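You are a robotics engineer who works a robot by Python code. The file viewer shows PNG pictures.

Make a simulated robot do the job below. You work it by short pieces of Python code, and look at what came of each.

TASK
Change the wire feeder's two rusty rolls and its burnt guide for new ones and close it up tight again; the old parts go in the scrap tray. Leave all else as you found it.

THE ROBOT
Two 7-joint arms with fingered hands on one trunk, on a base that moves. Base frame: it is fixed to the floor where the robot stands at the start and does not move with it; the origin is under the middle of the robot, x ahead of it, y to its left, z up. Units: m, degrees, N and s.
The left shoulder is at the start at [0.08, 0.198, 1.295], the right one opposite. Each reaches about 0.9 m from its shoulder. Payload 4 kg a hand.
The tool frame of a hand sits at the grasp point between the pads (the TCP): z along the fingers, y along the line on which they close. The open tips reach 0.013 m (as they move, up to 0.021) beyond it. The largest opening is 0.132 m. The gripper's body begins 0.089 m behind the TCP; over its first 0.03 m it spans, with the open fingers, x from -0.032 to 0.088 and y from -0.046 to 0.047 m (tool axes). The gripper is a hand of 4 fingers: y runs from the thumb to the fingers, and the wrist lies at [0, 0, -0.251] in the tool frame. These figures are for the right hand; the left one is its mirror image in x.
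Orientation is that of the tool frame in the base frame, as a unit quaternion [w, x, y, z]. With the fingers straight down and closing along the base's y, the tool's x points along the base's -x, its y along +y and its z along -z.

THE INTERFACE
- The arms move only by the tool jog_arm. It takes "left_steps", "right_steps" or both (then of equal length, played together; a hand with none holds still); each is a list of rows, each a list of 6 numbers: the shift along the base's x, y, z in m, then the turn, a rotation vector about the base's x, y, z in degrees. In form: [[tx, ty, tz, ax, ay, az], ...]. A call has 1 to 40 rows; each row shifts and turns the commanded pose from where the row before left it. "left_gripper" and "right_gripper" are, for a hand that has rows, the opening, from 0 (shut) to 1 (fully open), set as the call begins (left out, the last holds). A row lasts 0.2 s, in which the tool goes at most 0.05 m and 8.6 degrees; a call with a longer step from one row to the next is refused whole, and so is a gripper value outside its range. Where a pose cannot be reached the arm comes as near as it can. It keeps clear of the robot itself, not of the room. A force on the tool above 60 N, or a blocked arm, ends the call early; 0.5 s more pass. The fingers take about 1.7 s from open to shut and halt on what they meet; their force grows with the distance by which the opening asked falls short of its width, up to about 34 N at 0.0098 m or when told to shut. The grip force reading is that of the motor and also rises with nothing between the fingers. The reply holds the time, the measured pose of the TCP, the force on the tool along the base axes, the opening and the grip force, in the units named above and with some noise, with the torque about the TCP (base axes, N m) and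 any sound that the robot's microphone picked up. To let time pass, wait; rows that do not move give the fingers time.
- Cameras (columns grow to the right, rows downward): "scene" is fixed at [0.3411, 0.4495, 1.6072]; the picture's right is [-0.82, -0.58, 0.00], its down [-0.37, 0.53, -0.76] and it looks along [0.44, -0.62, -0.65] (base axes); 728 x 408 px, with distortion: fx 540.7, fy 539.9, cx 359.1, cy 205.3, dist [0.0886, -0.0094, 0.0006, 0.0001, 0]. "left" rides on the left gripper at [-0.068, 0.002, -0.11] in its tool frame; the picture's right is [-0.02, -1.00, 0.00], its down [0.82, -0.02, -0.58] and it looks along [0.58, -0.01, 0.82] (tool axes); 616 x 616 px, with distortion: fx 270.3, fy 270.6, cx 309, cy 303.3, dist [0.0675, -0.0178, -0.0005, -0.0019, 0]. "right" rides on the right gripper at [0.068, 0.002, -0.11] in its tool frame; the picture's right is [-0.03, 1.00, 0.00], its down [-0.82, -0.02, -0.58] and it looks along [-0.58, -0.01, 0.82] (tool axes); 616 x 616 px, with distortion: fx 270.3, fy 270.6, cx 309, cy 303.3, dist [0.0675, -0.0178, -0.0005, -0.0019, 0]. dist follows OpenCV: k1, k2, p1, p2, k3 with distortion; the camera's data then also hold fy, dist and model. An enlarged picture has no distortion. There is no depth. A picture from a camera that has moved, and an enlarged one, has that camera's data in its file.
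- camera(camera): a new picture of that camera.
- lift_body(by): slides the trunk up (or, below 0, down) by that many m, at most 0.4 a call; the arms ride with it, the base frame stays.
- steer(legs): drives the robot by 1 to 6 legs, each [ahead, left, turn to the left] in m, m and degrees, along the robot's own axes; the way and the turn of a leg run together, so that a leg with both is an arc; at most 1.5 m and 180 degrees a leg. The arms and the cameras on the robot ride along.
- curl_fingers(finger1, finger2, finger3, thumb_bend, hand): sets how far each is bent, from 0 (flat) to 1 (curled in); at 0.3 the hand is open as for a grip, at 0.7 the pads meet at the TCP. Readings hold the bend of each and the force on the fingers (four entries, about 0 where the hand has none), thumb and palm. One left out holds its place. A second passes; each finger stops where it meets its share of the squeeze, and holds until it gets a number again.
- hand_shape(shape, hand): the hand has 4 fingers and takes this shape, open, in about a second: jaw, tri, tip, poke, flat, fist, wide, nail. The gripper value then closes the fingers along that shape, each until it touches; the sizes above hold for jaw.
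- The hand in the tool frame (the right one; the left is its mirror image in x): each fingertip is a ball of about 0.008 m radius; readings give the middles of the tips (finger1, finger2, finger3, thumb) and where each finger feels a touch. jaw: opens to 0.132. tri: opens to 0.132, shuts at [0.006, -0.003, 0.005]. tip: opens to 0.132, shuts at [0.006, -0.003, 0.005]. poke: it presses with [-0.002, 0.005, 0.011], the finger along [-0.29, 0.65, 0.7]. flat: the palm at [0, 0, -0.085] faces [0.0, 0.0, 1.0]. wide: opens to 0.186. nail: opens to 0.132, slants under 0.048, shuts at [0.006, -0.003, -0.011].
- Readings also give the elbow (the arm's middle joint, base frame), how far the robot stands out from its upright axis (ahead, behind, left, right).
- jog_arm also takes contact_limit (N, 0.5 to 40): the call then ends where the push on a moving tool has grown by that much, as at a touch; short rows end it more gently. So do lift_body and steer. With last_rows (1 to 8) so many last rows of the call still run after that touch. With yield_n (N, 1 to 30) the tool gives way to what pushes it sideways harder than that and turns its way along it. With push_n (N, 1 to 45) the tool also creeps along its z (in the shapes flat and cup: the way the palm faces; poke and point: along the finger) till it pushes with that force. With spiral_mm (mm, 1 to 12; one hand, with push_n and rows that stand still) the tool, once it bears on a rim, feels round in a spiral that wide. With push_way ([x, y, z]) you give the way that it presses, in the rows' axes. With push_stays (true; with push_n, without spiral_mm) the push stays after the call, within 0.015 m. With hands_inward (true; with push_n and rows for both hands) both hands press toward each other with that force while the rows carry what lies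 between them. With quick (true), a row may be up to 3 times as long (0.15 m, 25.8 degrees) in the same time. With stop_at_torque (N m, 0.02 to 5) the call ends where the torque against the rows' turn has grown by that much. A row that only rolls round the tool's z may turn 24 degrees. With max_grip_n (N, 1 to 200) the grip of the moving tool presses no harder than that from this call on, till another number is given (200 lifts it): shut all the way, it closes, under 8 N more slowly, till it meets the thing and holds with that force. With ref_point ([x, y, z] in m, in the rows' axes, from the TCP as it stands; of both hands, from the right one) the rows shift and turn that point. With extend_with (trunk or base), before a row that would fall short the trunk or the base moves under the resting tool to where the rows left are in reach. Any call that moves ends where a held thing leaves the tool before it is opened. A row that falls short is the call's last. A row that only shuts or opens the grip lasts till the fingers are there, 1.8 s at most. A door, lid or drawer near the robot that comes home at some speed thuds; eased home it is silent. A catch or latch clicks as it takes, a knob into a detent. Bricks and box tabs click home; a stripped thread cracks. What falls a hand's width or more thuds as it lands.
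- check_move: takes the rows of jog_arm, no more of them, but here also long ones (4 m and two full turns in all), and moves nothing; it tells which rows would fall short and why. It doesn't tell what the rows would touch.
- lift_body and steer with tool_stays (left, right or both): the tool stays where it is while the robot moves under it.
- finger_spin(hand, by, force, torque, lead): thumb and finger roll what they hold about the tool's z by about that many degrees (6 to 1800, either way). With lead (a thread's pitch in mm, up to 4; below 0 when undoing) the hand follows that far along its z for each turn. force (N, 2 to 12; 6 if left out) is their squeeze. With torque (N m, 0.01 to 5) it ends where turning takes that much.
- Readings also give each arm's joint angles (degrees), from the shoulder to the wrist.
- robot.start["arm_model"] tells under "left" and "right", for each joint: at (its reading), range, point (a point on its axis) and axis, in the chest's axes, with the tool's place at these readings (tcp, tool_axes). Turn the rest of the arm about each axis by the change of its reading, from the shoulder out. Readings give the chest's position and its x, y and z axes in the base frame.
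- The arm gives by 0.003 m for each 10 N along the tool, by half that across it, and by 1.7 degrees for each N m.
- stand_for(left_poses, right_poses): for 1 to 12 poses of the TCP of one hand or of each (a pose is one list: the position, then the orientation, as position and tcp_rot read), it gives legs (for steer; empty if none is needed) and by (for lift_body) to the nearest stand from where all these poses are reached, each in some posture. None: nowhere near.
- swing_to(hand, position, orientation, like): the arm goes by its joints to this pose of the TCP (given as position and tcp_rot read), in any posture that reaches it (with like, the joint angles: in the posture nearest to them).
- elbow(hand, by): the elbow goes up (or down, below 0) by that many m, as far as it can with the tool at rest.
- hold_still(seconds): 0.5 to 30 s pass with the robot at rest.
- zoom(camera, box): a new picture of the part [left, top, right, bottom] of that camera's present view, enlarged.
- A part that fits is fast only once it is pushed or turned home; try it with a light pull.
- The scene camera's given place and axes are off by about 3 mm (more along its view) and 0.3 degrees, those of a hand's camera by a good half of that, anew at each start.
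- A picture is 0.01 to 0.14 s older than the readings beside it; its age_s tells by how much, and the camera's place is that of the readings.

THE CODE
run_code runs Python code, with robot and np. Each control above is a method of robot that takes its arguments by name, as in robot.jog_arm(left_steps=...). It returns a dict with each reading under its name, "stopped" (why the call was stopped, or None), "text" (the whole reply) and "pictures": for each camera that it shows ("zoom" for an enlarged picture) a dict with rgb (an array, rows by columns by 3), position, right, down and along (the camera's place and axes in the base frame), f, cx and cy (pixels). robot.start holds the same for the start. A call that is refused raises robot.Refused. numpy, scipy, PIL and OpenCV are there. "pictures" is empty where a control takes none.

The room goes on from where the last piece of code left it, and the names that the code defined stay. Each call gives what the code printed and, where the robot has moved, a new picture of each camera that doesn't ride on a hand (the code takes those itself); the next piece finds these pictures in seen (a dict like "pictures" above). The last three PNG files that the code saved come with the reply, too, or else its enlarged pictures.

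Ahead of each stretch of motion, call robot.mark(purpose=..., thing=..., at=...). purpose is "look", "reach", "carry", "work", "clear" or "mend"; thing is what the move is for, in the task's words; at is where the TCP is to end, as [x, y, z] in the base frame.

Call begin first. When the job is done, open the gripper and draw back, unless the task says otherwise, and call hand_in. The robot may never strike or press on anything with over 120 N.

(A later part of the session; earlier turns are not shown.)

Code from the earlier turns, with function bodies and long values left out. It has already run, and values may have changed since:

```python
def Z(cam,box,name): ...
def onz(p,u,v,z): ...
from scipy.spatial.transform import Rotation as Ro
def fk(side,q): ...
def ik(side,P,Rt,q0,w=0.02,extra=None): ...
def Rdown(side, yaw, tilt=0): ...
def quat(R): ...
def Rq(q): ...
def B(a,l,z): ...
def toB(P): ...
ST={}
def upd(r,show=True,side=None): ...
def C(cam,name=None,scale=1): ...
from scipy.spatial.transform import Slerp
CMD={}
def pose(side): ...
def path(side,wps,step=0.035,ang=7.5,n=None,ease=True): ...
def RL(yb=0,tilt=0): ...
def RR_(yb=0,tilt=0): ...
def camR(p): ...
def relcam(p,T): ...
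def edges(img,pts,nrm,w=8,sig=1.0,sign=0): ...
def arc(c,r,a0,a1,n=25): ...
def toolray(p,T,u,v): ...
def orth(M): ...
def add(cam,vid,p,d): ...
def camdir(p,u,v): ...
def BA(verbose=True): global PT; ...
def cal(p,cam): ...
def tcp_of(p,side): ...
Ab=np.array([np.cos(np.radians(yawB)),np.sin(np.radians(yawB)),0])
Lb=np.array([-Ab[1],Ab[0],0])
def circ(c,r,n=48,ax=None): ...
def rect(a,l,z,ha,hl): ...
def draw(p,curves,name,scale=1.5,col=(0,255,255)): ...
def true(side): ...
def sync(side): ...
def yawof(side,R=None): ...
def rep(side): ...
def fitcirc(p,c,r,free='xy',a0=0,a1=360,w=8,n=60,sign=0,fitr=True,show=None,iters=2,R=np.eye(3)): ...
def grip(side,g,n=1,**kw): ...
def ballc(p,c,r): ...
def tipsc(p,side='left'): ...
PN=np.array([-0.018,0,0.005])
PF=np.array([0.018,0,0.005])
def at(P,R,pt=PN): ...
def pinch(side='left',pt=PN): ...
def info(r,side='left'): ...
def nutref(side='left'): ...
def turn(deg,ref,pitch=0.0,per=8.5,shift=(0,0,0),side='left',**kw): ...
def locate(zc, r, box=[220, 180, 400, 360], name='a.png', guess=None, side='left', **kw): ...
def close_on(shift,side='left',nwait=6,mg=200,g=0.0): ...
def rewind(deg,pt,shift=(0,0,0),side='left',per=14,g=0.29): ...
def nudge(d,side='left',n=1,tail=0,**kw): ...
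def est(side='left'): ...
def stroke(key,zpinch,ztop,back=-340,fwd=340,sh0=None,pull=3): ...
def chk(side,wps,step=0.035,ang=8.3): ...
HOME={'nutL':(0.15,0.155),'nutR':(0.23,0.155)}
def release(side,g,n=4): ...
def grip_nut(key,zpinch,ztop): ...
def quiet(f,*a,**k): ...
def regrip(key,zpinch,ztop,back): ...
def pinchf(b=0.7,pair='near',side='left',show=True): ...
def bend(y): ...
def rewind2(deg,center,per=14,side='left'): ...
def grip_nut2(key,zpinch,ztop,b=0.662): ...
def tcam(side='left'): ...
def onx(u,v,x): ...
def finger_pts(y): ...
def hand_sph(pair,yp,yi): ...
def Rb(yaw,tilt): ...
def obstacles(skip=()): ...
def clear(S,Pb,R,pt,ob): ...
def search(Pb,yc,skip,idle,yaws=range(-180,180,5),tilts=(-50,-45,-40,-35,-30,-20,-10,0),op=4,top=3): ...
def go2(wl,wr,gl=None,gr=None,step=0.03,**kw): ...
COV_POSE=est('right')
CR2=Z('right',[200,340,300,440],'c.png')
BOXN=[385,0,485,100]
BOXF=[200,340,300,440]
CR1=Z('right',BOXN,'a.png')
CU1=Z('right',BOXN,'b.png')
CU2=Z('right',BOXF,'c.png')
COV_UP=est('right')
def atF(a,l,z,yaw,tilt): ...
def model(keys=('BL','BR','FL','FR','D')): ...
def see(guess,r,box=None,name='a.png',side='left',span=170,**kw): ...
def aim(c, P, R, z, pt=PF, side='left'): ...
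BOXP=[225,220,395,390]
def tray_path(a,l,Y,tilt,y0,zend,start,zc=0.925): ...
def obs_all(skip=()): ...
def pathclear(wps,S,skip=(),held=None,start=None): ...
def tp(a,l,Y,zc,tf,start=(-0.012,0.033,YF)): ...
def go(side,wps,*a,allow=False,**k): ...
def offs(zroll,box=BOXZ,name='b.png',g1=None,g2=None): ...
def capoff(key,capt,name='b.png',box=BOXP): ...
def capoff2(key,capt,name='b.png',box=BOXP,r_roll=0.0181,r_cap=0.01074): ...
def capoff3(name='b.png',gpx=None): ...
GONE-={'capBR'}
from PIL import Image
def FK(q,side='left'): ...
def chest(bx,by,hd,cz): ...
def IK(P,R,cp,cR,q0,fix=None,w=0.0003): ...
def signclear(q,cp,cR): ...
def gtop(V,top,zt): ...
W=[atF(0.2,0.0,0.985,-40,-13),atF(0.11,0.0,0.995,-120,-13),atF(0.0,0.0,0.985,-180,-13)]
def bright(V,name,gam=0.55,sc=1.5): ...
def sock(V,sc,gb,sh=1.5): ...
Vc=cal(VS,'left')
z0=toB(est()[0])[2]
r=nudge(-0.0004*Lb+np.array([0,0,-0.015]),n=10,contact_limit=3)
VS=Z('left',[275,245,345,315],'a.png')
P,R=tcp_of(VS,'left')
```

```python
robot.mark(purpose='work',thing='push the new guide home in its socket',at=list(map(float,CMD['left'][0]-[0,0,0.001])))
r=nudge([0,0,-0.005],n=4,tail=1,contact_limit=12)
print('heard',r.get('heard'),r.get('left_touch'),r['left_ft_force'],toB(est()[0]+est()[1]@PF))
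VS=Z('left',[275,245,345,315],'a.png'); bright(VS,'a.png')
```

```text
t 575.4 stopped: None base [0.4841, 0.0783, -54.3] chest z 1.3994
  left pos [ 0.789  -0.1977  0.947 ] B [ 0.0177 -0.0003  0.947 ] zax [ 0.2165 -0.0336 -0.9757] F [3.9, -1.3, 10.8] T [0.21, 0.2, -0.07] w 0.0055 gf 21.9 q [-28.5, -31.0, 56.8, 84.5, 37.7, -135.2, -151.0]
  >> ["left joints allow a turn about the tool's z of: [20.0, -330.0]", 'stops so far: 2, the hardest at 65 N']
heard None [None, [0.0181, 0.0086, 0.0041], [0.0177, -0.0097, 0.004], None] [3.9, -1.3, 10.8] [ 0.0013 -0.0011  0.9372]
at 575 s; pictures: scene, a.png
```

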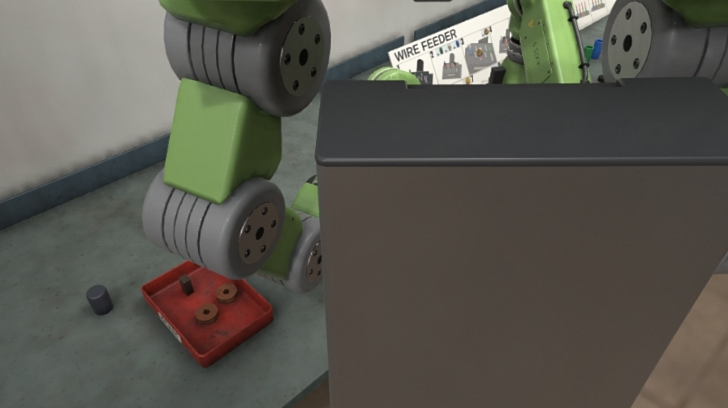

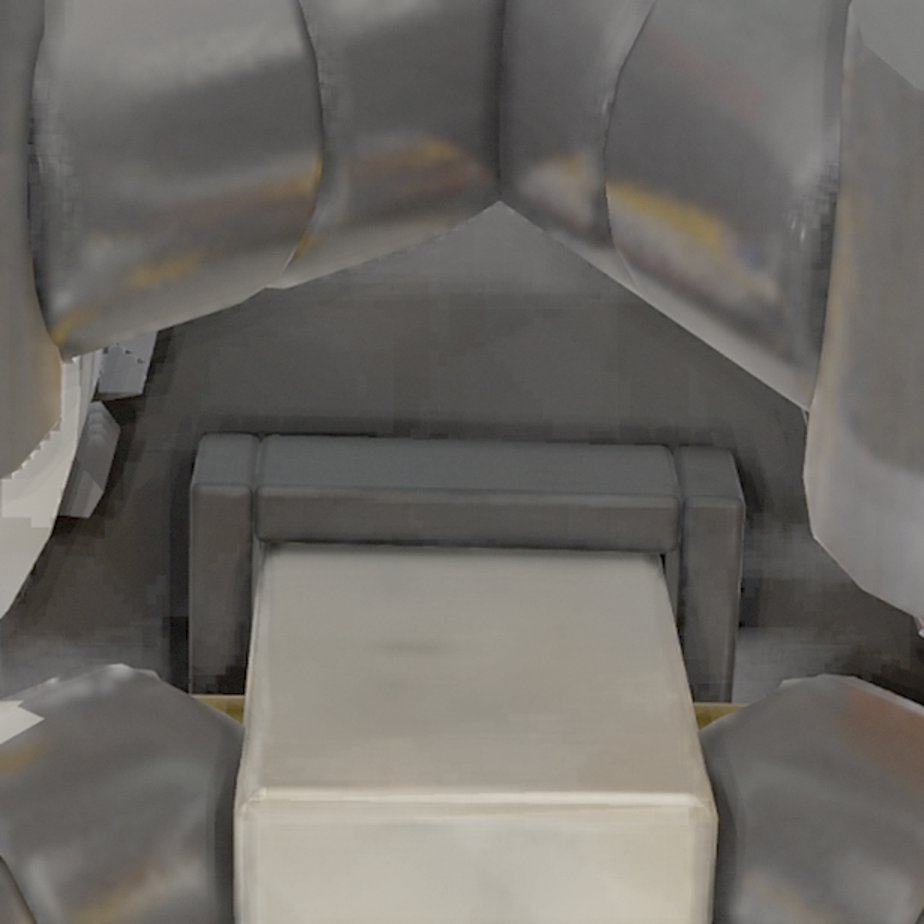

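```python
robot.mark(purpose='clear',thing='new guide in its socket',at=list(map(float,atF(0,0,0.985,-180,-13)[0])))
r=nudge([0,0,0.0038],n=2,tail=0); print(r['left_ft_force'])
r=upd(robot.jog_arm(left_steps=[[0]*6]*3,left_gripper=0.165),True,'left'); print(r['stopped'],r.get('left_touch'),r['left_fingertips'])
r=upd(robot.jog_arm(left_steps=[[0,0,0.004,0,0,0],[0,0,0.008,0,0,0],[0,0,0.015,0,0,0],[0,0,0.015,0,0,0]],left_gripper=0.165),True,'left'); print(r['stopped'],r.get('heard'))
CMD['left']=est()
GONE-={'guideC','nozC'}
VH=Z('left',[210,190,410,390],'a.png')
VR=Z('right',[255,335,365,445],'c.png')
```

```text
t 576.1 stopped: None base [0.484, 0.0783, -54.3] chest z 1.3992
  left pos [ 0.7885 -0.1987  0.9479] B [ 0.0173 -0.0013  0.9479] zax [ 0.218  -0.0378 -0.9752] F [1.9, -2.2, 2.8] T [0.07, 0.06, 0.02] w 0.0055 gf 22.1 q [-28.5, -31.3, 56.9, 84.9, 37.6, -135.1, -151.1]
  >> ["left joints allow a turn about the tool's z of: [20.0, -330.0]", 'stops so far: 2, the hardest at 65 N']
[1.9, -2.2, 2.8]
t 577.4 stopped: None base [0.484, 0.0783, -54.3] chest z 1.3993
  left pos [ 0.7884 -0.1982  0.9476] B [ 0.0172 -0.0009  0.9476] zax [ 0.2178 -0.0398 -0.9752] F [1.5, 0.0, 1.8] T [0.0, 0.08, -0.01] w 0.02 gf 0.1 q [-28.6, -31.4, 56.7, 85.2, 37.3, -134.8, -151.2]
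None [None, [0.0192, 0.0263, 0.0027], [0.025, -0.034, -0.0056], None] [[-0.0183, 0.0192, 0.0048], [0.0179, 0.019, 0.0047], [0.018, -0.0179, 0.0055], [-0.0184, -0.0186, 0.0058]]
t 578.7 stopped: None base [0.484, 0.0783, -54.3] chest z 1.3992
  left pos [ 0.7881 -0.1961  0.9881] B [0.0165 0.0012 0.9881] zax [ 0.2198 -0.0399 -0.9747] F [-0.4, 0.8, -0.2] T [-0.01, -0.03, 0.02] w 0.0201 gf 0.1 q [-28.8, -34.5, 65.5, 84.5, 43.6, -144.0, -145.5]
None None
at 579 s; pictures: scene, a.png, c.png
```

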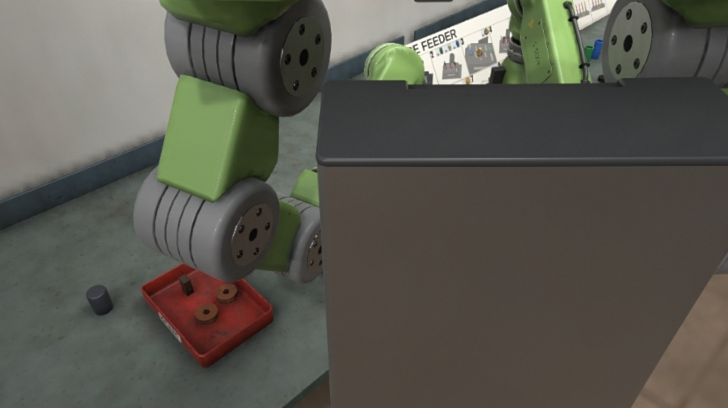

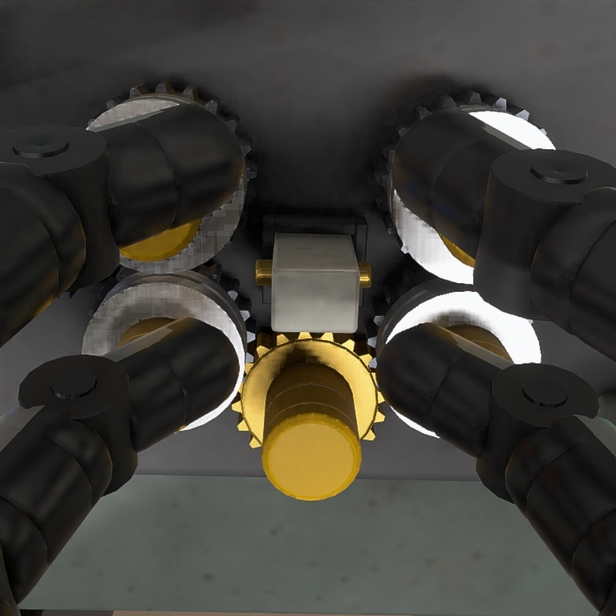

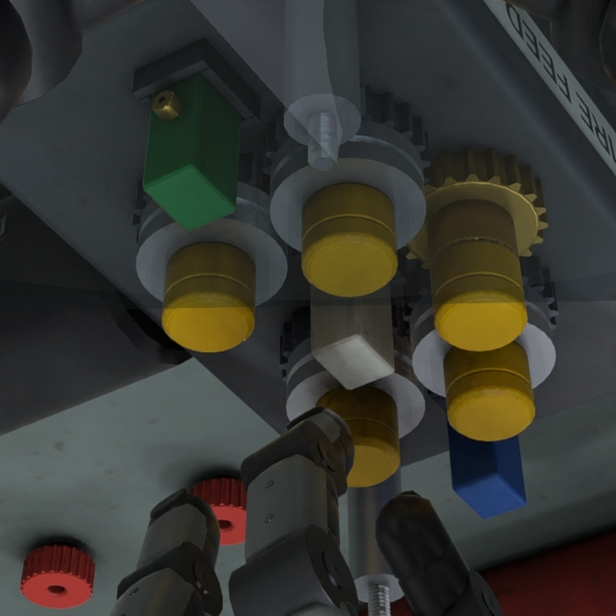

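```python
def rows_of(poses):
    return [[*map(float,P1-P0),*map(float,np.degrees(Ro.from_matrix(R1@R0.T).as_rotvec()))] for (P0,R0),(P1,R1) in zip(poses[:-1],poses[1:])]
def ss(x): x=np.clip(x,0,1); return x*x*(3-2*x)
CMD['left']=est(); CMD['right']=est('right')
N=38; hn=HOME['nutL']
pl0=toB(CMD['left'][0]+CMD['left'][1]@PN); PLs=[CMD['left']]
for i in range(1,N+1):
    u=ss(i/14); yaw=-180+305*i/N; tilt=-13*(1-ss(i/14))
    z=pl0[2]+0.012*ss(i/4)-(pl0[2]+0.012-0.888)*ss((i-10)/(N-10))
    PLs.append(at(B(pl0[0]+(hn[0]-pl0[0])*u,pl0[1]+(hn[1]-pl0[1])*u,z),RL(yaw,tilt),PN))
pr0=toB(CMD['right'][0]); y0=yawof('right',CMD['right'][1]); print(pr0,y0,toB(COV_UP[0]),yawof('right',COV_UP[1]))
sl_=Slerp([0,1],Ro.from_matrix([CMD['right'][1],COV_UP[1]])); pu=toB(COV_UP[0]); PRs=[CMD['right']]
for i in range(1,N+1):
    u=ss((i-12)/18); z=pr0[2]+(0.996-pr0[2])*ss((i-22)/15)
    PRs.append((B(pr0[0]+(pu[0]-pr0[0])*u,pr0[1]+(pu[1]-pr0[1])*u,z),sl_(u).as_matrix()))
rl,rr=rows_of(PLs),rows_of(PRs)
print(max(np.linalg.norm(x[:3]) for x in rl+rr),max(np.linalg.norm(x[3:]) for x in rl+rr))
print(min(pathclear(PLs[1:],hand_sph('near',27,27))))
print(robot.check_move(left_steps=rl,right_steps=rr)['text'])
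print([ (i,np.round(toB(PLs[i][0]),3),np.round(toB(PRs[i][0]),3)) for i in (10,15,20,25,30,38)])
```

```text
[-0.1257 -0.221   1.0619] 59.14227141321321 [-0.0009  0.0026  0.9897] 90.24951281790584
0.021247980413789336 8.144468063445624
(17.8, 'nutL')
left hand would fall short: row 11 (row 11: the arm would meet the robot's body; short by 0.008 m and 4.0 degrees; another posture of the arm reaches the last pose; with extend_with the robot looks for a place from which the rows are in reach)
left fingertips at the last pose, as now bent (base frame): [[0.964, -0.063, 0.888], [0.95, -0.029, 0.887], [0.915, -0.046, 0.887], [0.93, -0.078, 0.887]]
right fingertips at the last pose, as now bent (base frame): [[0.757, -0.207, 0.993], [0.764, -0.172, 0.993], [0.787, -0.176, 0.993], [0.779, -0.212, 0.993]]
[(10, array([0.124, 0.107, 1.003]), array([-0.126, -0.221,  1.062])), (15, array([0.159, 0.14 , 0.995]), array([-0.116, -0.204,  1.062])), (20, array([0.166, 0.15 , 0.972]), array([-0.074, -0.128,  1.062])), (25, array([0.166, 0.162, 0.943]), array([-0.024, -0.04 ,  1.055])), (30, array([0.158, 0.171, 0.915]), array([-0.001,  0.003,  1.026])), (38, array([0.139, 0.17 , 0.893]), array([-0.001,  0.003,  0.996]))]
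at 579 s; pictures: scene
```

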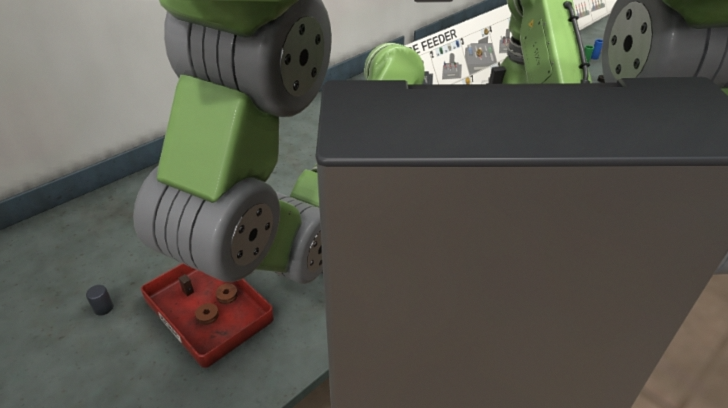

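```python
from scipy.interpolate import PchipInterpolator as PC
def lpath(keys,N):
    k=np.array(keys,float); f=PC(k[:,0],k[:,1:]); out=[CMD['left']]
    for i in range(1,N+1):
        a,l,z,yaw,tilt=f(i); out.append(at(B(a,l,z),RL(yaw,tilt),PN))
    return out
for keys in [
  [(0,*pl0,-180,-13),(5,0.11,0.02,0.995,-140,-9),(10,0.18,0.08,0.96,-100,-3),(16,0.185,0.135,0.92,-52,0),(28,0.158,0.153,0.895,45,0),(38,hn[0],hn[1],0.886,125,0)],
  ]:
    PLs=lpath(keys,N); rl=rows_of(PLs)
    print(max(np.linalg.norm(x[:3]) for x in rl+rr),max(np.linalg.norm(x[3:]) for x in rl+rr))
    print(sorted(pathclear(PLs[1:],hand_sph('near',27,27)))[:4])
    print(robot.check_move(left_steps=rl,right_steps=rr)['text'][:300])
```

```text
0.02438257824785751 8.116953777235457
[(16.1, 'nutL'), (16.3, 'nutL'), (16.6, 'nutL'), (16.9, 'nutL')]
every row is in reach
left fingertips at the last pose, as now bent (base frame): [[0.964, -0.063, 0.886], [0.951, -0.03, 0.885], [0.915, -0.046, 0.885], [0.93, -0.079, 0.885]]
right fingertips at the last pose, as now bent (base frame): [[0.757, -0.207, 0.993], [0.764, -0.172, 0.993], [0.787, -0.17
at 579 s; pictures: scene
```

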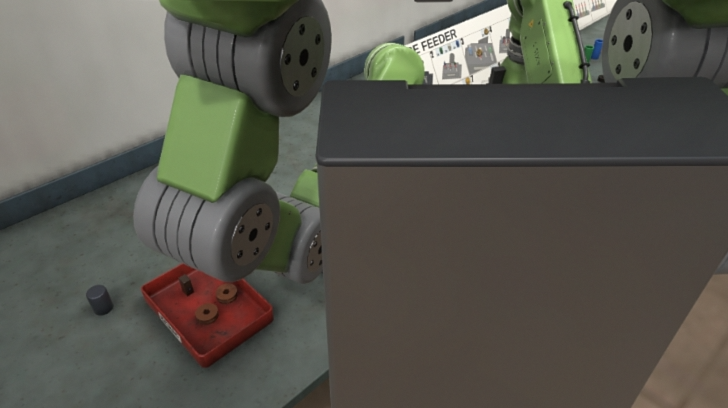

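```python
robot.mark(purpose='carry',thing='cover back onto its studs (left hand on to the first red nut)',at=list(map(float,COV_POSE[0])))
r=upd(robot.jog_arm(left_steps=rl,right_steps=rr,left_gripper=0.29),True,'right'); print(r['stopped']); rep_=r
CMD['left']=est(); CMD['right']=est('right')
print(toB(CMD['left'][0]+CMD['left'][1]@PN),yawof('left',CMD['left'][1]),ST['left_joint angles'],toB(CMD['right'][0]),yawof('right',CMD['right'][1]))
print(BOXN,BOXF)
def pair(A,B_,name):
    Image.fromarray(np.hstack([A['rgb'],B_['rgb']])).save(name)
N1=Z('right',BOXN,'x.png'); N2=Z('right',BOXF,'x.png'); N0=C('right','c.png',1.3)
pair(CU1,N1,'a.png'); pair(CU2,N2,'b.png')
```

```text
t 585.3 stopped: stopped in row 32 (left hand): the arm was blocked (arm near the robot's body); the commanded pose is now the measured one base [0.484, 0.0783, -54.3] chest z 1.3958
  right pos [ 0.772  -0.1918  1.0278] B [-0.0001  0.0024  1.0278] zax [-0.0026  0.0031 -1.    ] F [1.0, 0.2, -2.0] T [0.0, 0.0, -0.02] w 0.0109 gf 24.9 q [-41.8, -18.5, 81.5, 50.2, 118.8, 149.2, -63.0]
stopped in row 32 (left hand): the arm was blocked (arm near the robot's body); the commanded pose is now the measured one
[0.1558 0.1523 0.8916] 59.193501497427 [19.7, -42.3, 81.1, 55.2, 38.3, -115.4, 31.6] [-0.0001  0.0026  1.0276] 89.97801078180314
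[385, 0, 485, 100] [200, 340, 300, 440]
at 585 s; pictures: scene, c.png, a.png, b.png
```

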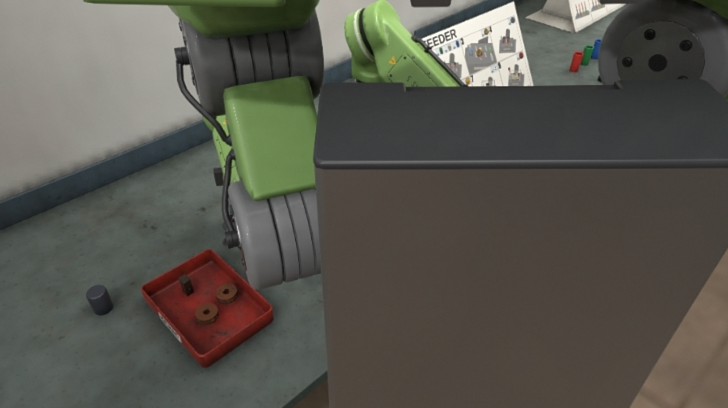

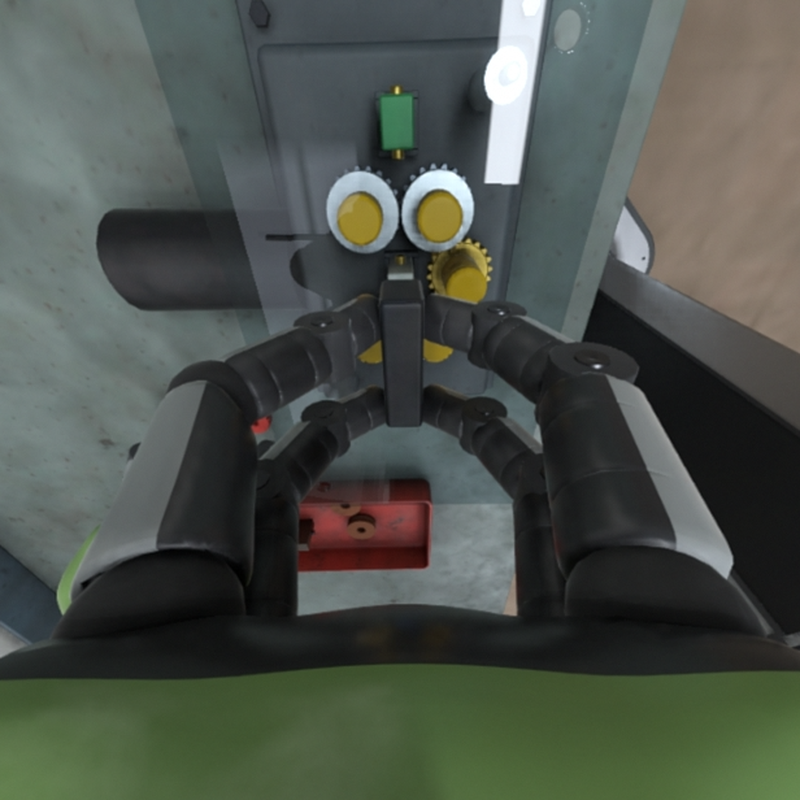

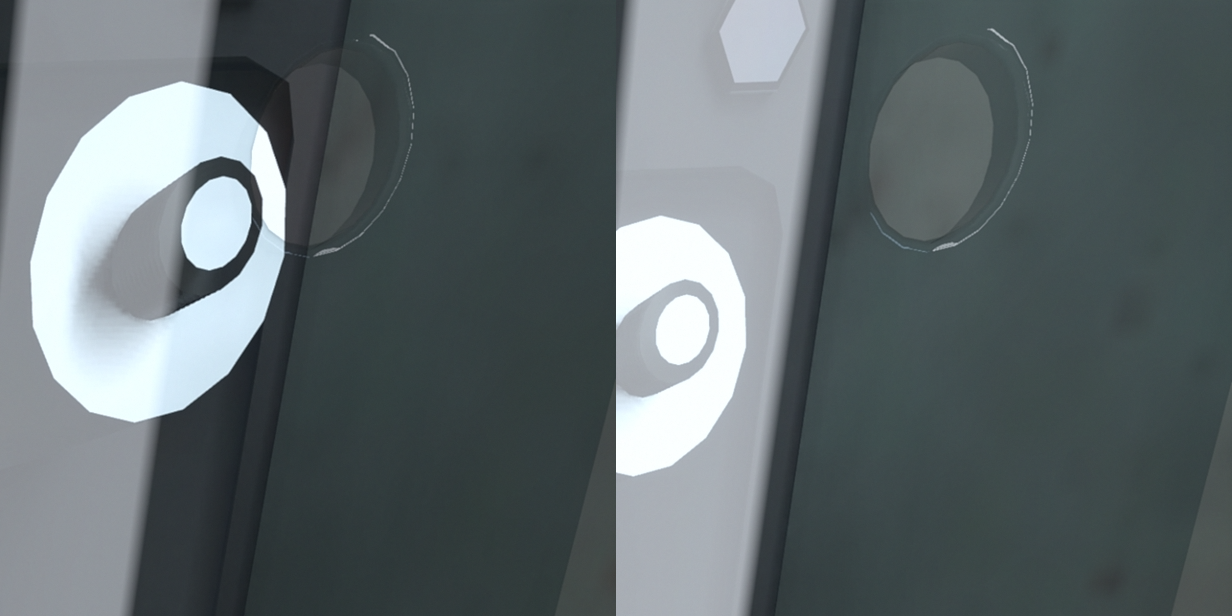

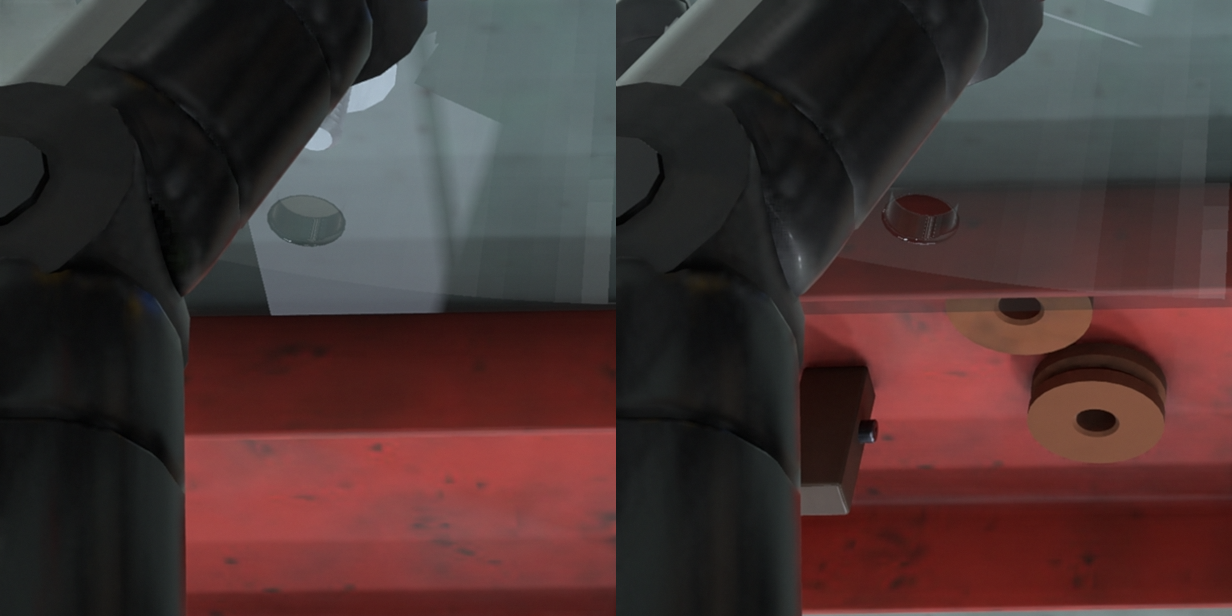

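```python
P,R=CMD['right']
r=go('right',[(COV_UP[0]+[0,0,0.0015],COV_UP[1])],step=0.012)
N1=Z('right',BOXN,'x.png'); N2=Z('right',BOXF,'x.png')
pair(CU1,N1,'a.png'); pair(CU2,N2,'b.png'); print(toB(est('right')[0]),toB(tcp_of(CU1,'right')[0]),yawof('right',est('right')[1]))
```

```text
t 586.7 stopped: None base [0.484, 0.0783, -54.3] chest z 1.3907
  right pos [ 0.7694 -0.1932  0.9915] B [-0.0024  0.0006  0.9915] zax [-0.0026  0.0031 -1.    ] F [0.1, 0.3, -0.8] T [0.0, 0.02, -0.01] w 0.0109 gf 25.3 q [-41.8, -17.7, 73.5, 55.4, 122.6, 144.6, -59.3]
  >> ["right joints allow a turn about the tool's z of: [240.0, -120.0]", 'stops so far: 3, the hardest at 65 N']
[-0.0016  0.0006  0.9918] [-0.0007  0.0023  0.9894] 89.9574794612123
at 587 s; pictures: scene, x.png, a.png, b.png
```

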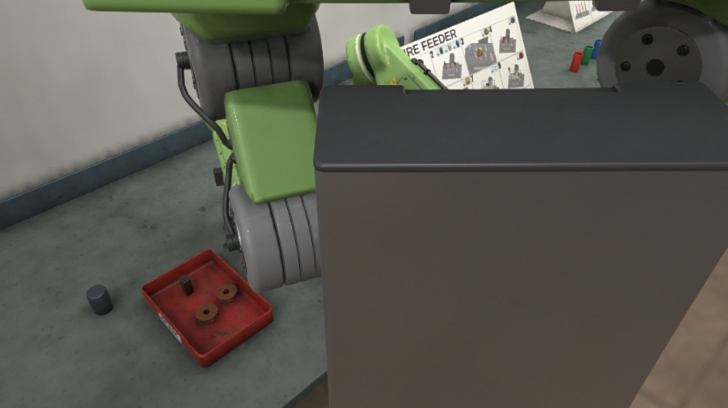

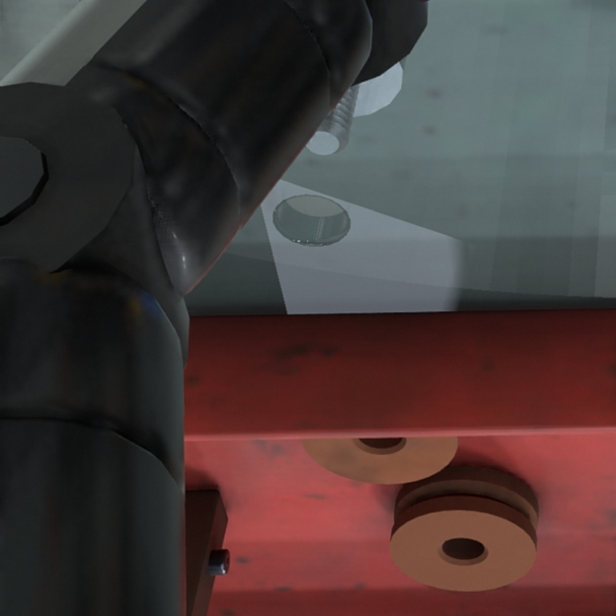

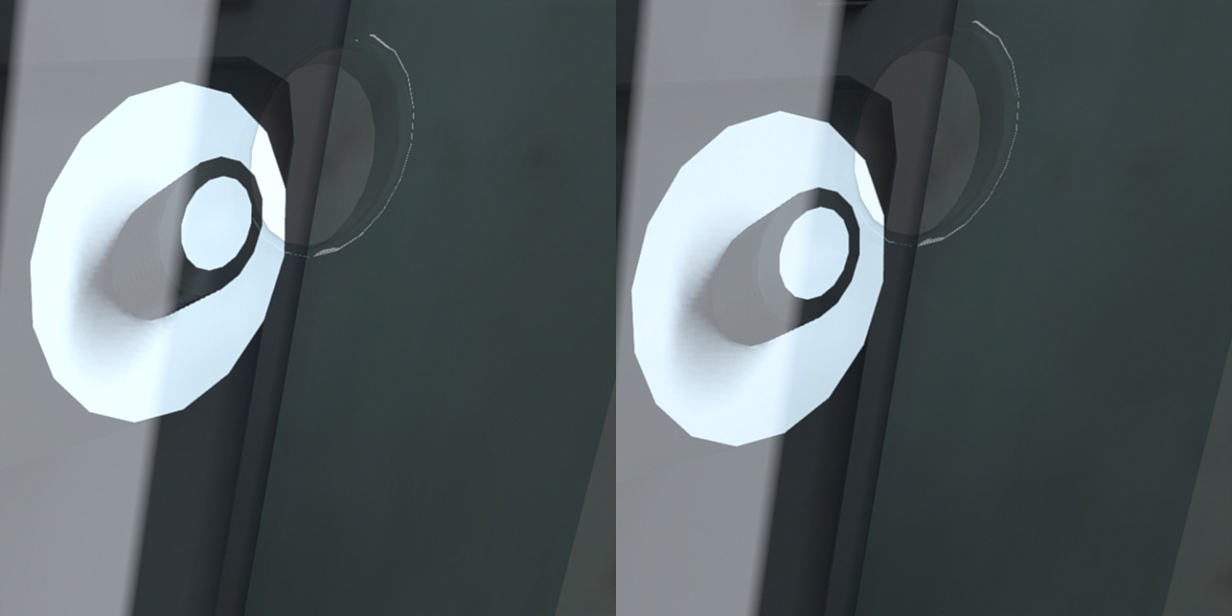

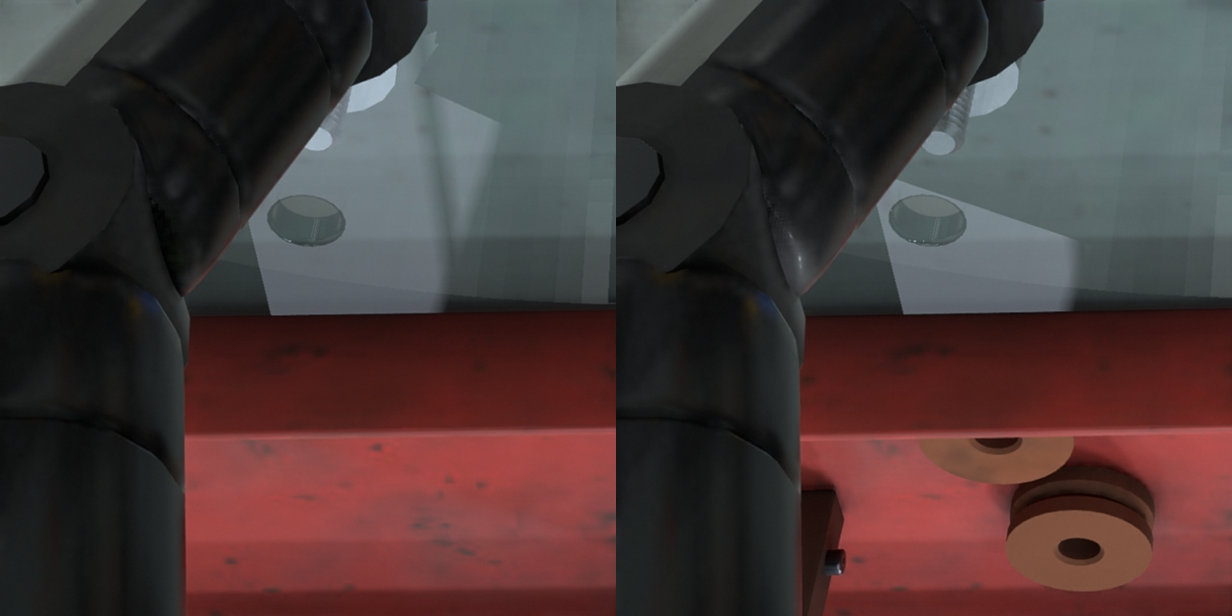

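```python
def covoff(N1,N2,hn_,sn,hf,sf):
    out=[]
    for V,h,s in [(N1,hn_,sn),(N2,hf,sf)]:
        Vc=cal(V,'right'); P,R=tcp_of(V,'right')
        H=toB(onz(Vc,*h,P[2]-0.0157)); S=toB(onz(Vc,*s,0.965)); out.append((H,S)); print('  hole',H,'stud',S,'stud-hole',(S-H)[:2])
    (H1,S1),(H2,S2)=out
    ang=np.degrees(np.arctan2(*(S2-S1)[1::-1])-np.arctan2(*(H2-H1)[1::-1])); m=((S1+S2-H1-H2)/2)[:2]
    print('  mean',m,'turn',ang,'len',np.linalg.norm((H2-H1)[:2]),np.linalg.norm((S2-S1)[:2]))
    return m,ang
print('ref'); covoff(CU1,CU2,(333,145),(216,223),(306.5,220),(317,139))
print('now'); covoff(N1,N2,(321.5,133),(198,253),(311.5,220),(323,143))
pair(CR1,CR2,'a.png')
```

```text
ref
  hole [-0.0437 -0.0811  0.9737] stud [-0.0409 -0.0794  0.965 ] stud-hole [0.0028 0.0017]
  hole [0.0408 0.0836 0.9737] stud [0.0406 0.0803 0.965 ] stud-hole [-0.0002 -0.0033]
  mean [ 0.0013 -0.0008] turn 0.12153255561984448 len 0.18505082510941162 0.17923634028656066
now
  hole [-0.0436 -0.0827  0.9764] stud [-0.0414 -0.0797  0.965 ] stud-hole [0.0021 0.003 ]
  hole [0.0409 0.0821 0.9764] stud [0.0415 0.0824 0.965 ] stud-hole [0.0007 0.0002]
  mean [0.0014 0.0016] turn 0.00885181537685592 len 0.18522798342441354 0.18207102195914365
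at 587 s; pictures: a.png
```

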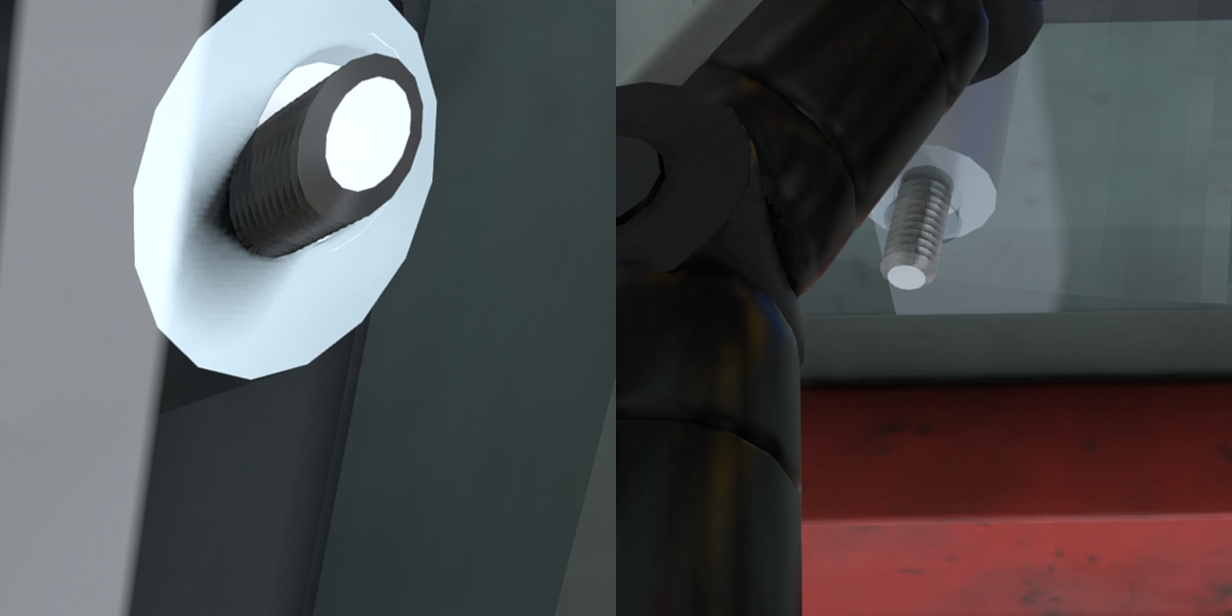

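```python
def covoff(N1,N2,hn_,sn,hf,sf,L=0.1828):
    V1,V2=cal(N1,'right'),cal(N2,'right'); o=np.array(V1['position'])
    def pr(p1,p2):
        A,B2=onz(V1,*p1,0.965),onz(V2,*p2,0.965); k=L/np.linalg.norm(A-B2)
        return toB(o+(A-o)*k),toB(o+(B2-o)*k)
    H1,H2=pr(hn_,hf); S1,S2=pr(sn,sf)
    ang=np.degrees(np.arctan2(*(S2-S1)[1::-1])-np.arctan2(*(H2-H1)[1::-1])); m=((S1+S2-H1-H2)/2)
    print('  holes',H1,H2,'studs',S1,S2,'\n  mean',m,'turn',ang)
    return m,ang
print('ref'); covoff(CU1,CU2,(333,145),(216,223),(306.5,220),(317,139))
print('now'); m,ang=covoff(N1,N2,(321.5,133),(198,253),(311.5,220),(323,143))
print('seated'); covoff(CR1,CR2,(333,142),(368,134),(306.5,220),(290.5,277))
```

```text
ref
  holes [-0.0432 -0.0808  0.9752] [0.0402 0.0818 0.9752] studs [-0.0417 -0.0797  0.9624] [0.0414 0.0831 0.9624] 
  mean [ 0.0014  0.0012 -0.0128] turn 0.12153255561980632
now
  holes [-0.043  -0.0825  0.978 ] [0.0403 0.0802 0.978 ] studs [-0.0416 -0.0798  0.9645] [0.0417 0.0829 0.9645] 
  mean [ 0.0014  0.0027 -0.0136] turn 0.008851815376868641
seated
  holes [-0.0426 -0.081   0.9577] [0.0409 0.0816 0.9577] studs [-0.0419 -0.0802  0.9646] [0.0416 0.0825 0.9646] 
  mean [0.0007 0.0009 0.0068] turn 0.028500019967403475
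at 587 s; pictures: none, as the robot has not moved
```

```python
CMD['right']=est('right')
r=nudge(0.0009*Ab+0.0019*Lb+np.array([0,0,-0.006]),side='right',n=2,tail=1)
N1=Z('right',BOXN,'x.png'); N2=Z('right',BOXF,'x.png'); pair(N1,N2,'a.png')
```

```text
t 587.4 stopped: None base [0.484, 0.0783, -54.3] chest z 1.3906
  right pos [ 0.7722 -0.1909  0.9847] B [-0.0001  0.0033  0.9847] zax [-0.0028  0.0003 -1.    ] F [0.5, -0.1, -1.7] T [0.02, -0.01, 0.05] w 0.0109 gf 25.4 q [-42.0, -17.1, 71.9, 55.8, 123.5, 143.4, -58.3]
  >> ["right joints allow a turn about the tool's z of: [240.0, -120.0]", 'stops so far: 3, the hardest at 65 N']
at 587 s; pictures: scene, x.png, a.png
```

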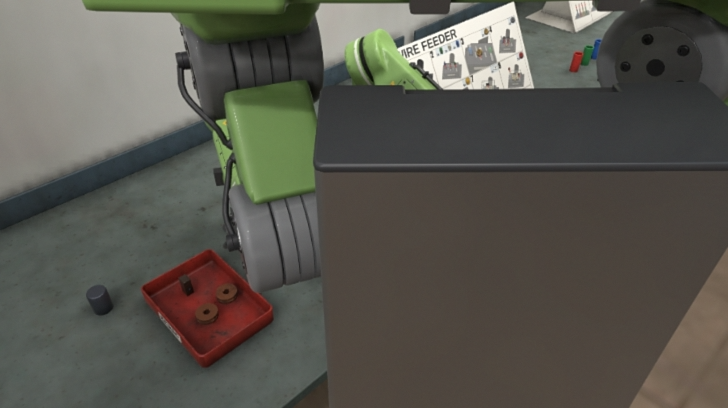

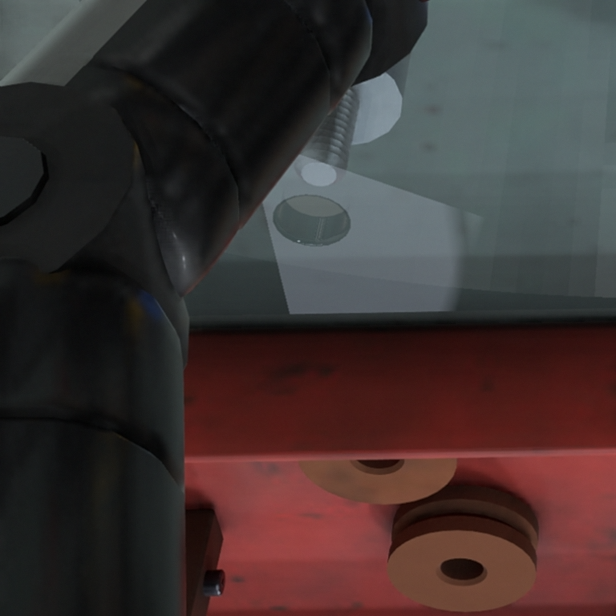

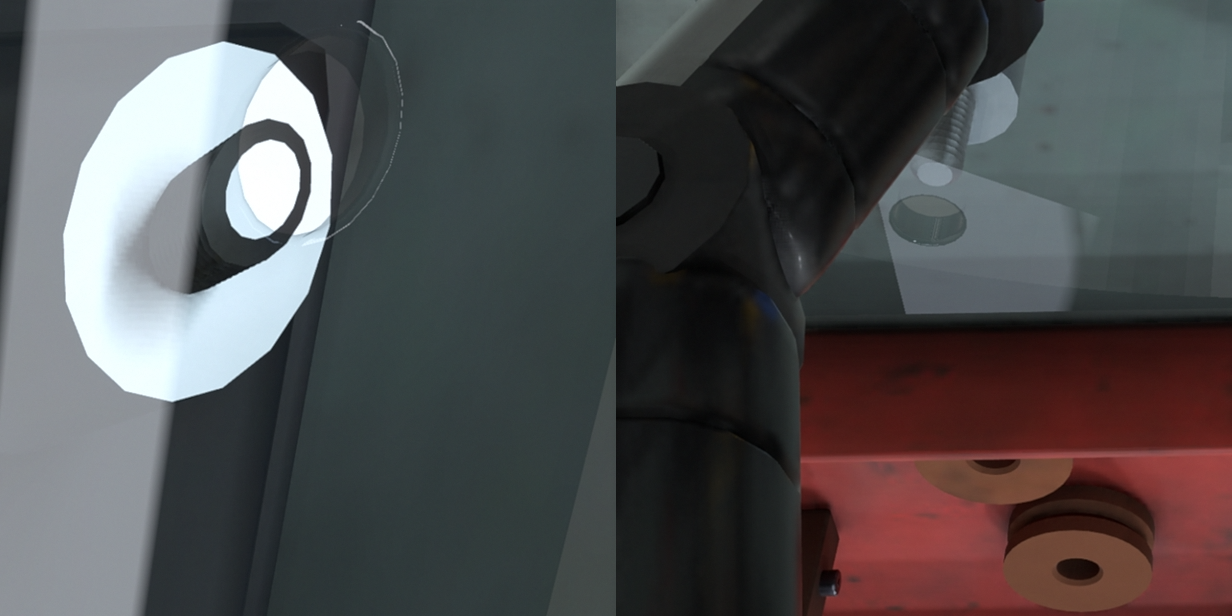

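```python
m,ang=covoff(N1,N2,(321.5,133),(262.5,189),(311.5,220),(318.5,174))
if np.linalg.norm(m[:2])<0.0016:
    z0=est('right')[0][2]
    r=nudge(0.5*(m[0]*Ab+m[1]*Lb)+np.array([0,0,-0.017]),side='right',n=10,contact_limit=4)
    print('went',z0-est('right')[0][2],toB(est('right')[0]))
    N1=Z('right',BOXN,'x.png'); N2=Z('right',BOXF,'x.png'); pair(CR1,N1,'a.png'); pair(CR2,N2,'b.png')
```

```text
holes [-0.042  -0.0798  0.9716] [0.0413 0.083  0.9716] studs [-0.0418 -0.0788  0.9644] [0.0418 0.0838 0.9644] 
  mean [ 0.0004  0.0009 -0.0072] turn -0.10659603095115461
t 589.8 stopped: None base [0.484, 0.0783, -54.3] chest z 1.3907
  right pos [ 0.772  -0.1898  0.971 ] B [-0.0005  0.0044  0.971 ] zax [ 0.  0. -1.] F [0.7, -0.2, 1.7] T [0.03, -0.04, -0.03] w 0.0109 gf 24.6 q [-42.2, -16.5, 68.6, 57.1, 125.6, 140.5, -56.3]
  >> ["right joints allow a turn about the tool's z of: [240.0, -130.0]", 'stops so far: 3, the hardest at 65 N']
went 0.014404106594010146 [0.0002 0.0041 0.9708]
at 590 s; pictures: scene, x.png, a.png, b.png
```

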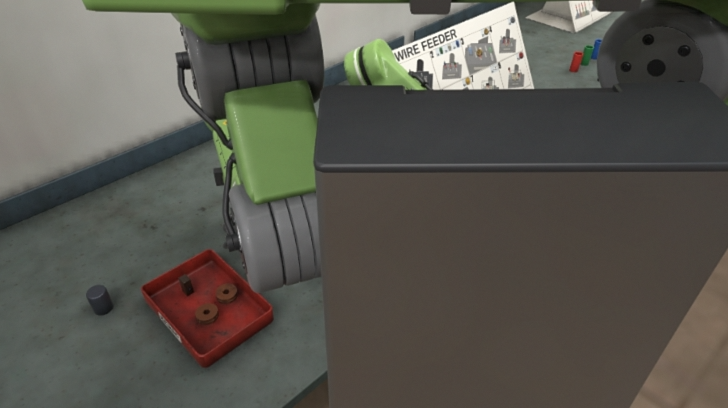

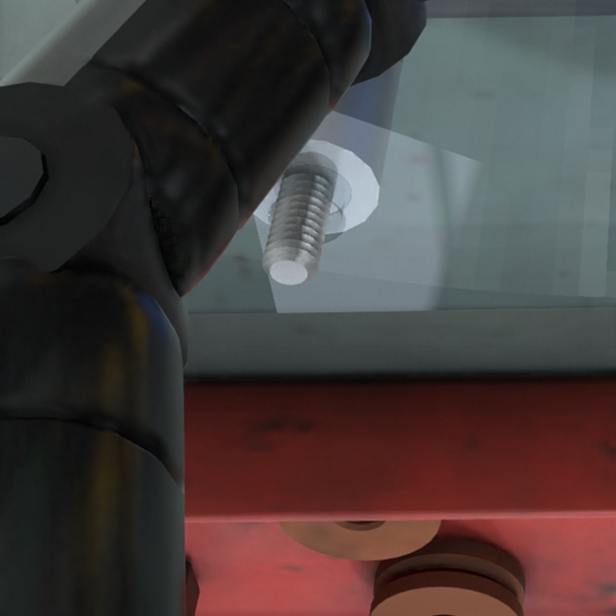

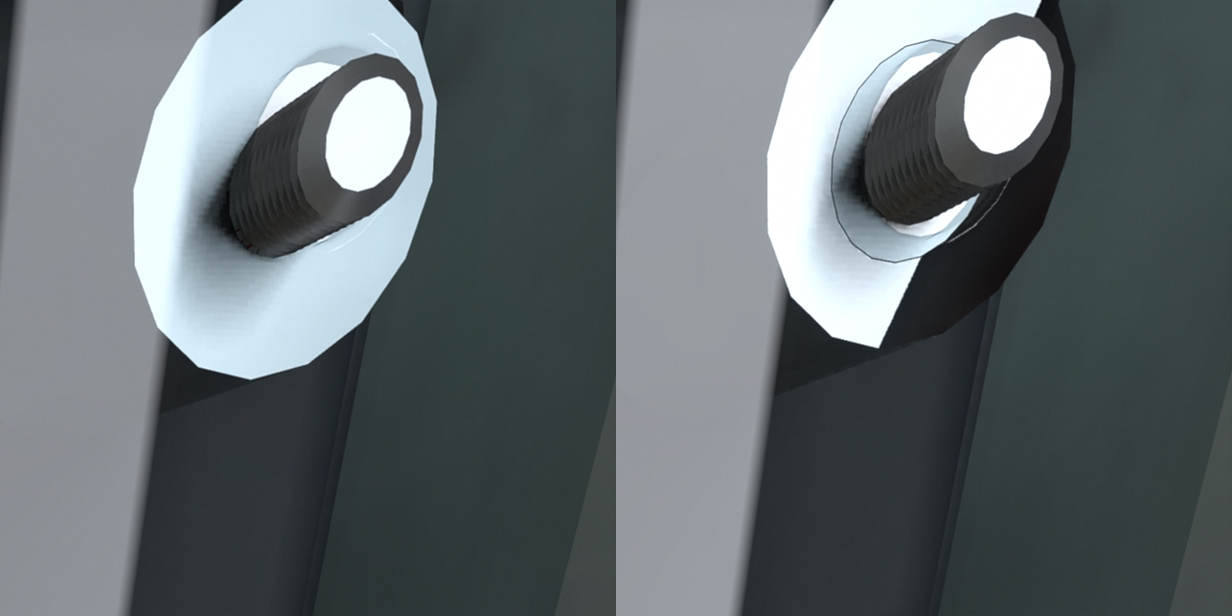

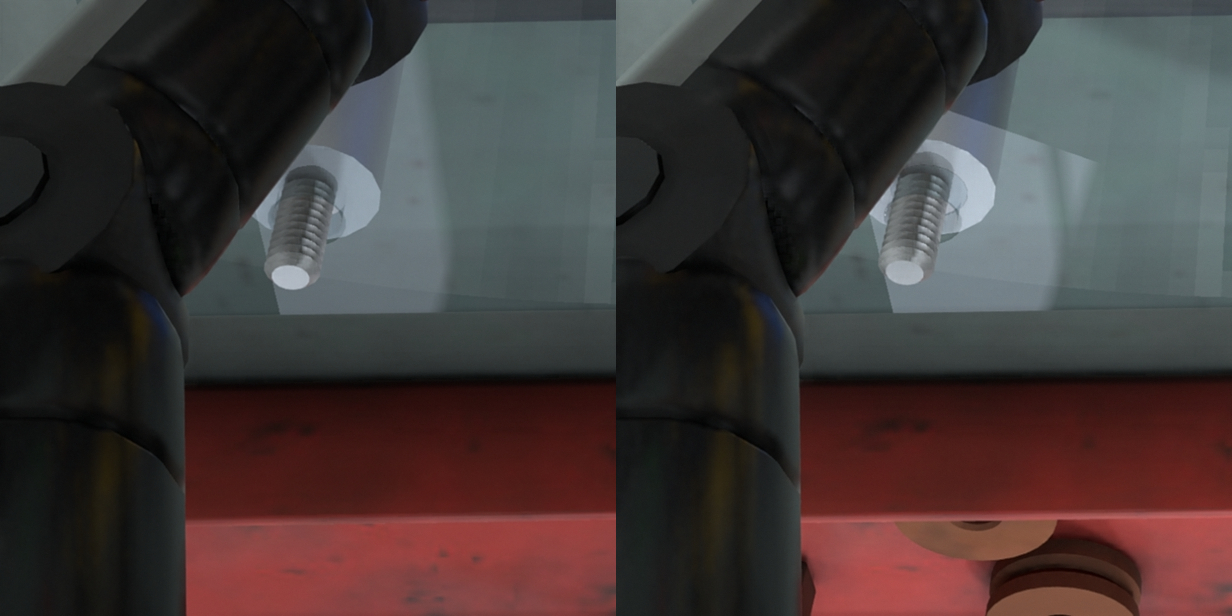

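```python
robot.mark(purpose='clear',thing='cover on its studs',at=list(map(float,B(-0.13,-0.21,1.055))))
r=upd(robot.jog_arm(right_steps=[[0,0,0.0007,0,0,0]]+[[0]*6]*2,right_gripper=0.3),True,'right'); print(r['stopped'],r.get('heard'))
CMD['right']=est('right'); P,R=CMD['right']
r=go('right',[(P+[0,0,0.045],R),(B(-0.05,-0.08,1.05),RR_(78)),(B(-0.13,-0.21,1.055),RR_(57))],grip=0.3,step=0.03)
robot.mark(purpose='reach',thing='first red nut',at=list(map(float,B(hn[0],hn[1],0.865))))
r=upd(robot.elbow(hand='left',by=-0.05),False); print(r['stopped'],ST['left_joint angles'],ST['left_elbow'])
CMD['left']=est()
W=[at(B(hn[0],hn[1],0.884),RL(125,0),PN)]
print(chk('left',W,0.03))
r=go('left',W,grip=0.29,step=0.03)
c,V=locate(0.8655,0.0128,guess=B(hn[0],hn[1],0.8655))
VR=Z('right',[235,325,385,475],'c.png')
```

```text
t 592.5 stopped: None base [0.484, 0.0783, -54.3] chest z 1.3917
  right pos [ 0.7721 -0.1895  0.972 ] B [-0.0005  0.0047  0.972 ] zax [ 0.  0. -1.] F [-0.8, 0.0, 3.5] T [0.07, -0.01, 0.01] w 0.0426 gf 0.0 q [-42.2, -16.4, 68.8, 56.9, 125.5, 140.8, -56.5]
None None
t 595.2 stopped: stopped in row 11 (left hand): the arm was blocked (arm near the robot's body); the commanded pose is now the measured one base [0.484, 0.0782, -54.3] chest z 1.385
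  right pos [ 0.6417 -0.3371  1.0528] B [-0.1014 -0.1644  1.0528] zax [-0.0045 -0.     -1.    ] F [0.6, -1.2, 0.0] T [-0.01, 0.03, 0.0] w 0.0403 gf 0.1 q [-13.3, -35.1, 95.6, 56.8, 108.1, 161.2, -76.3]
  >> ["right joints allow a turn about the tool's z of: [250.0, -90.0]", 'stops so far: 4, the hardest at 65 N', "stopped in row 11 (left hand): the arm was blocked (arm near the robot's body); the commanded pose is now the measured one"]
Traceback (most recent call last):
  File "code173", line 4, in <module>
    r=go('right',[(P+[0,0,0.045],R),(B(-0.05,-0.08,1.05),RR_(78)),(B(-0.13,-0.21,1.055),RR_(57))],grip=0.3,step=0.03)
  File "code90", line 4, in go
    if r['stopped'] and not allow: raise RuntimeError(r['stopped'])
                                   ^^^^^^^^^^^^^^^^^^^^^^^^^^^^^^^^
RuntimeError: stopped in row 11 (left hand): the arm was blocked (arm near the robot's body); the commanded pose is now the measured one
at 595 s; pictures: scene
```

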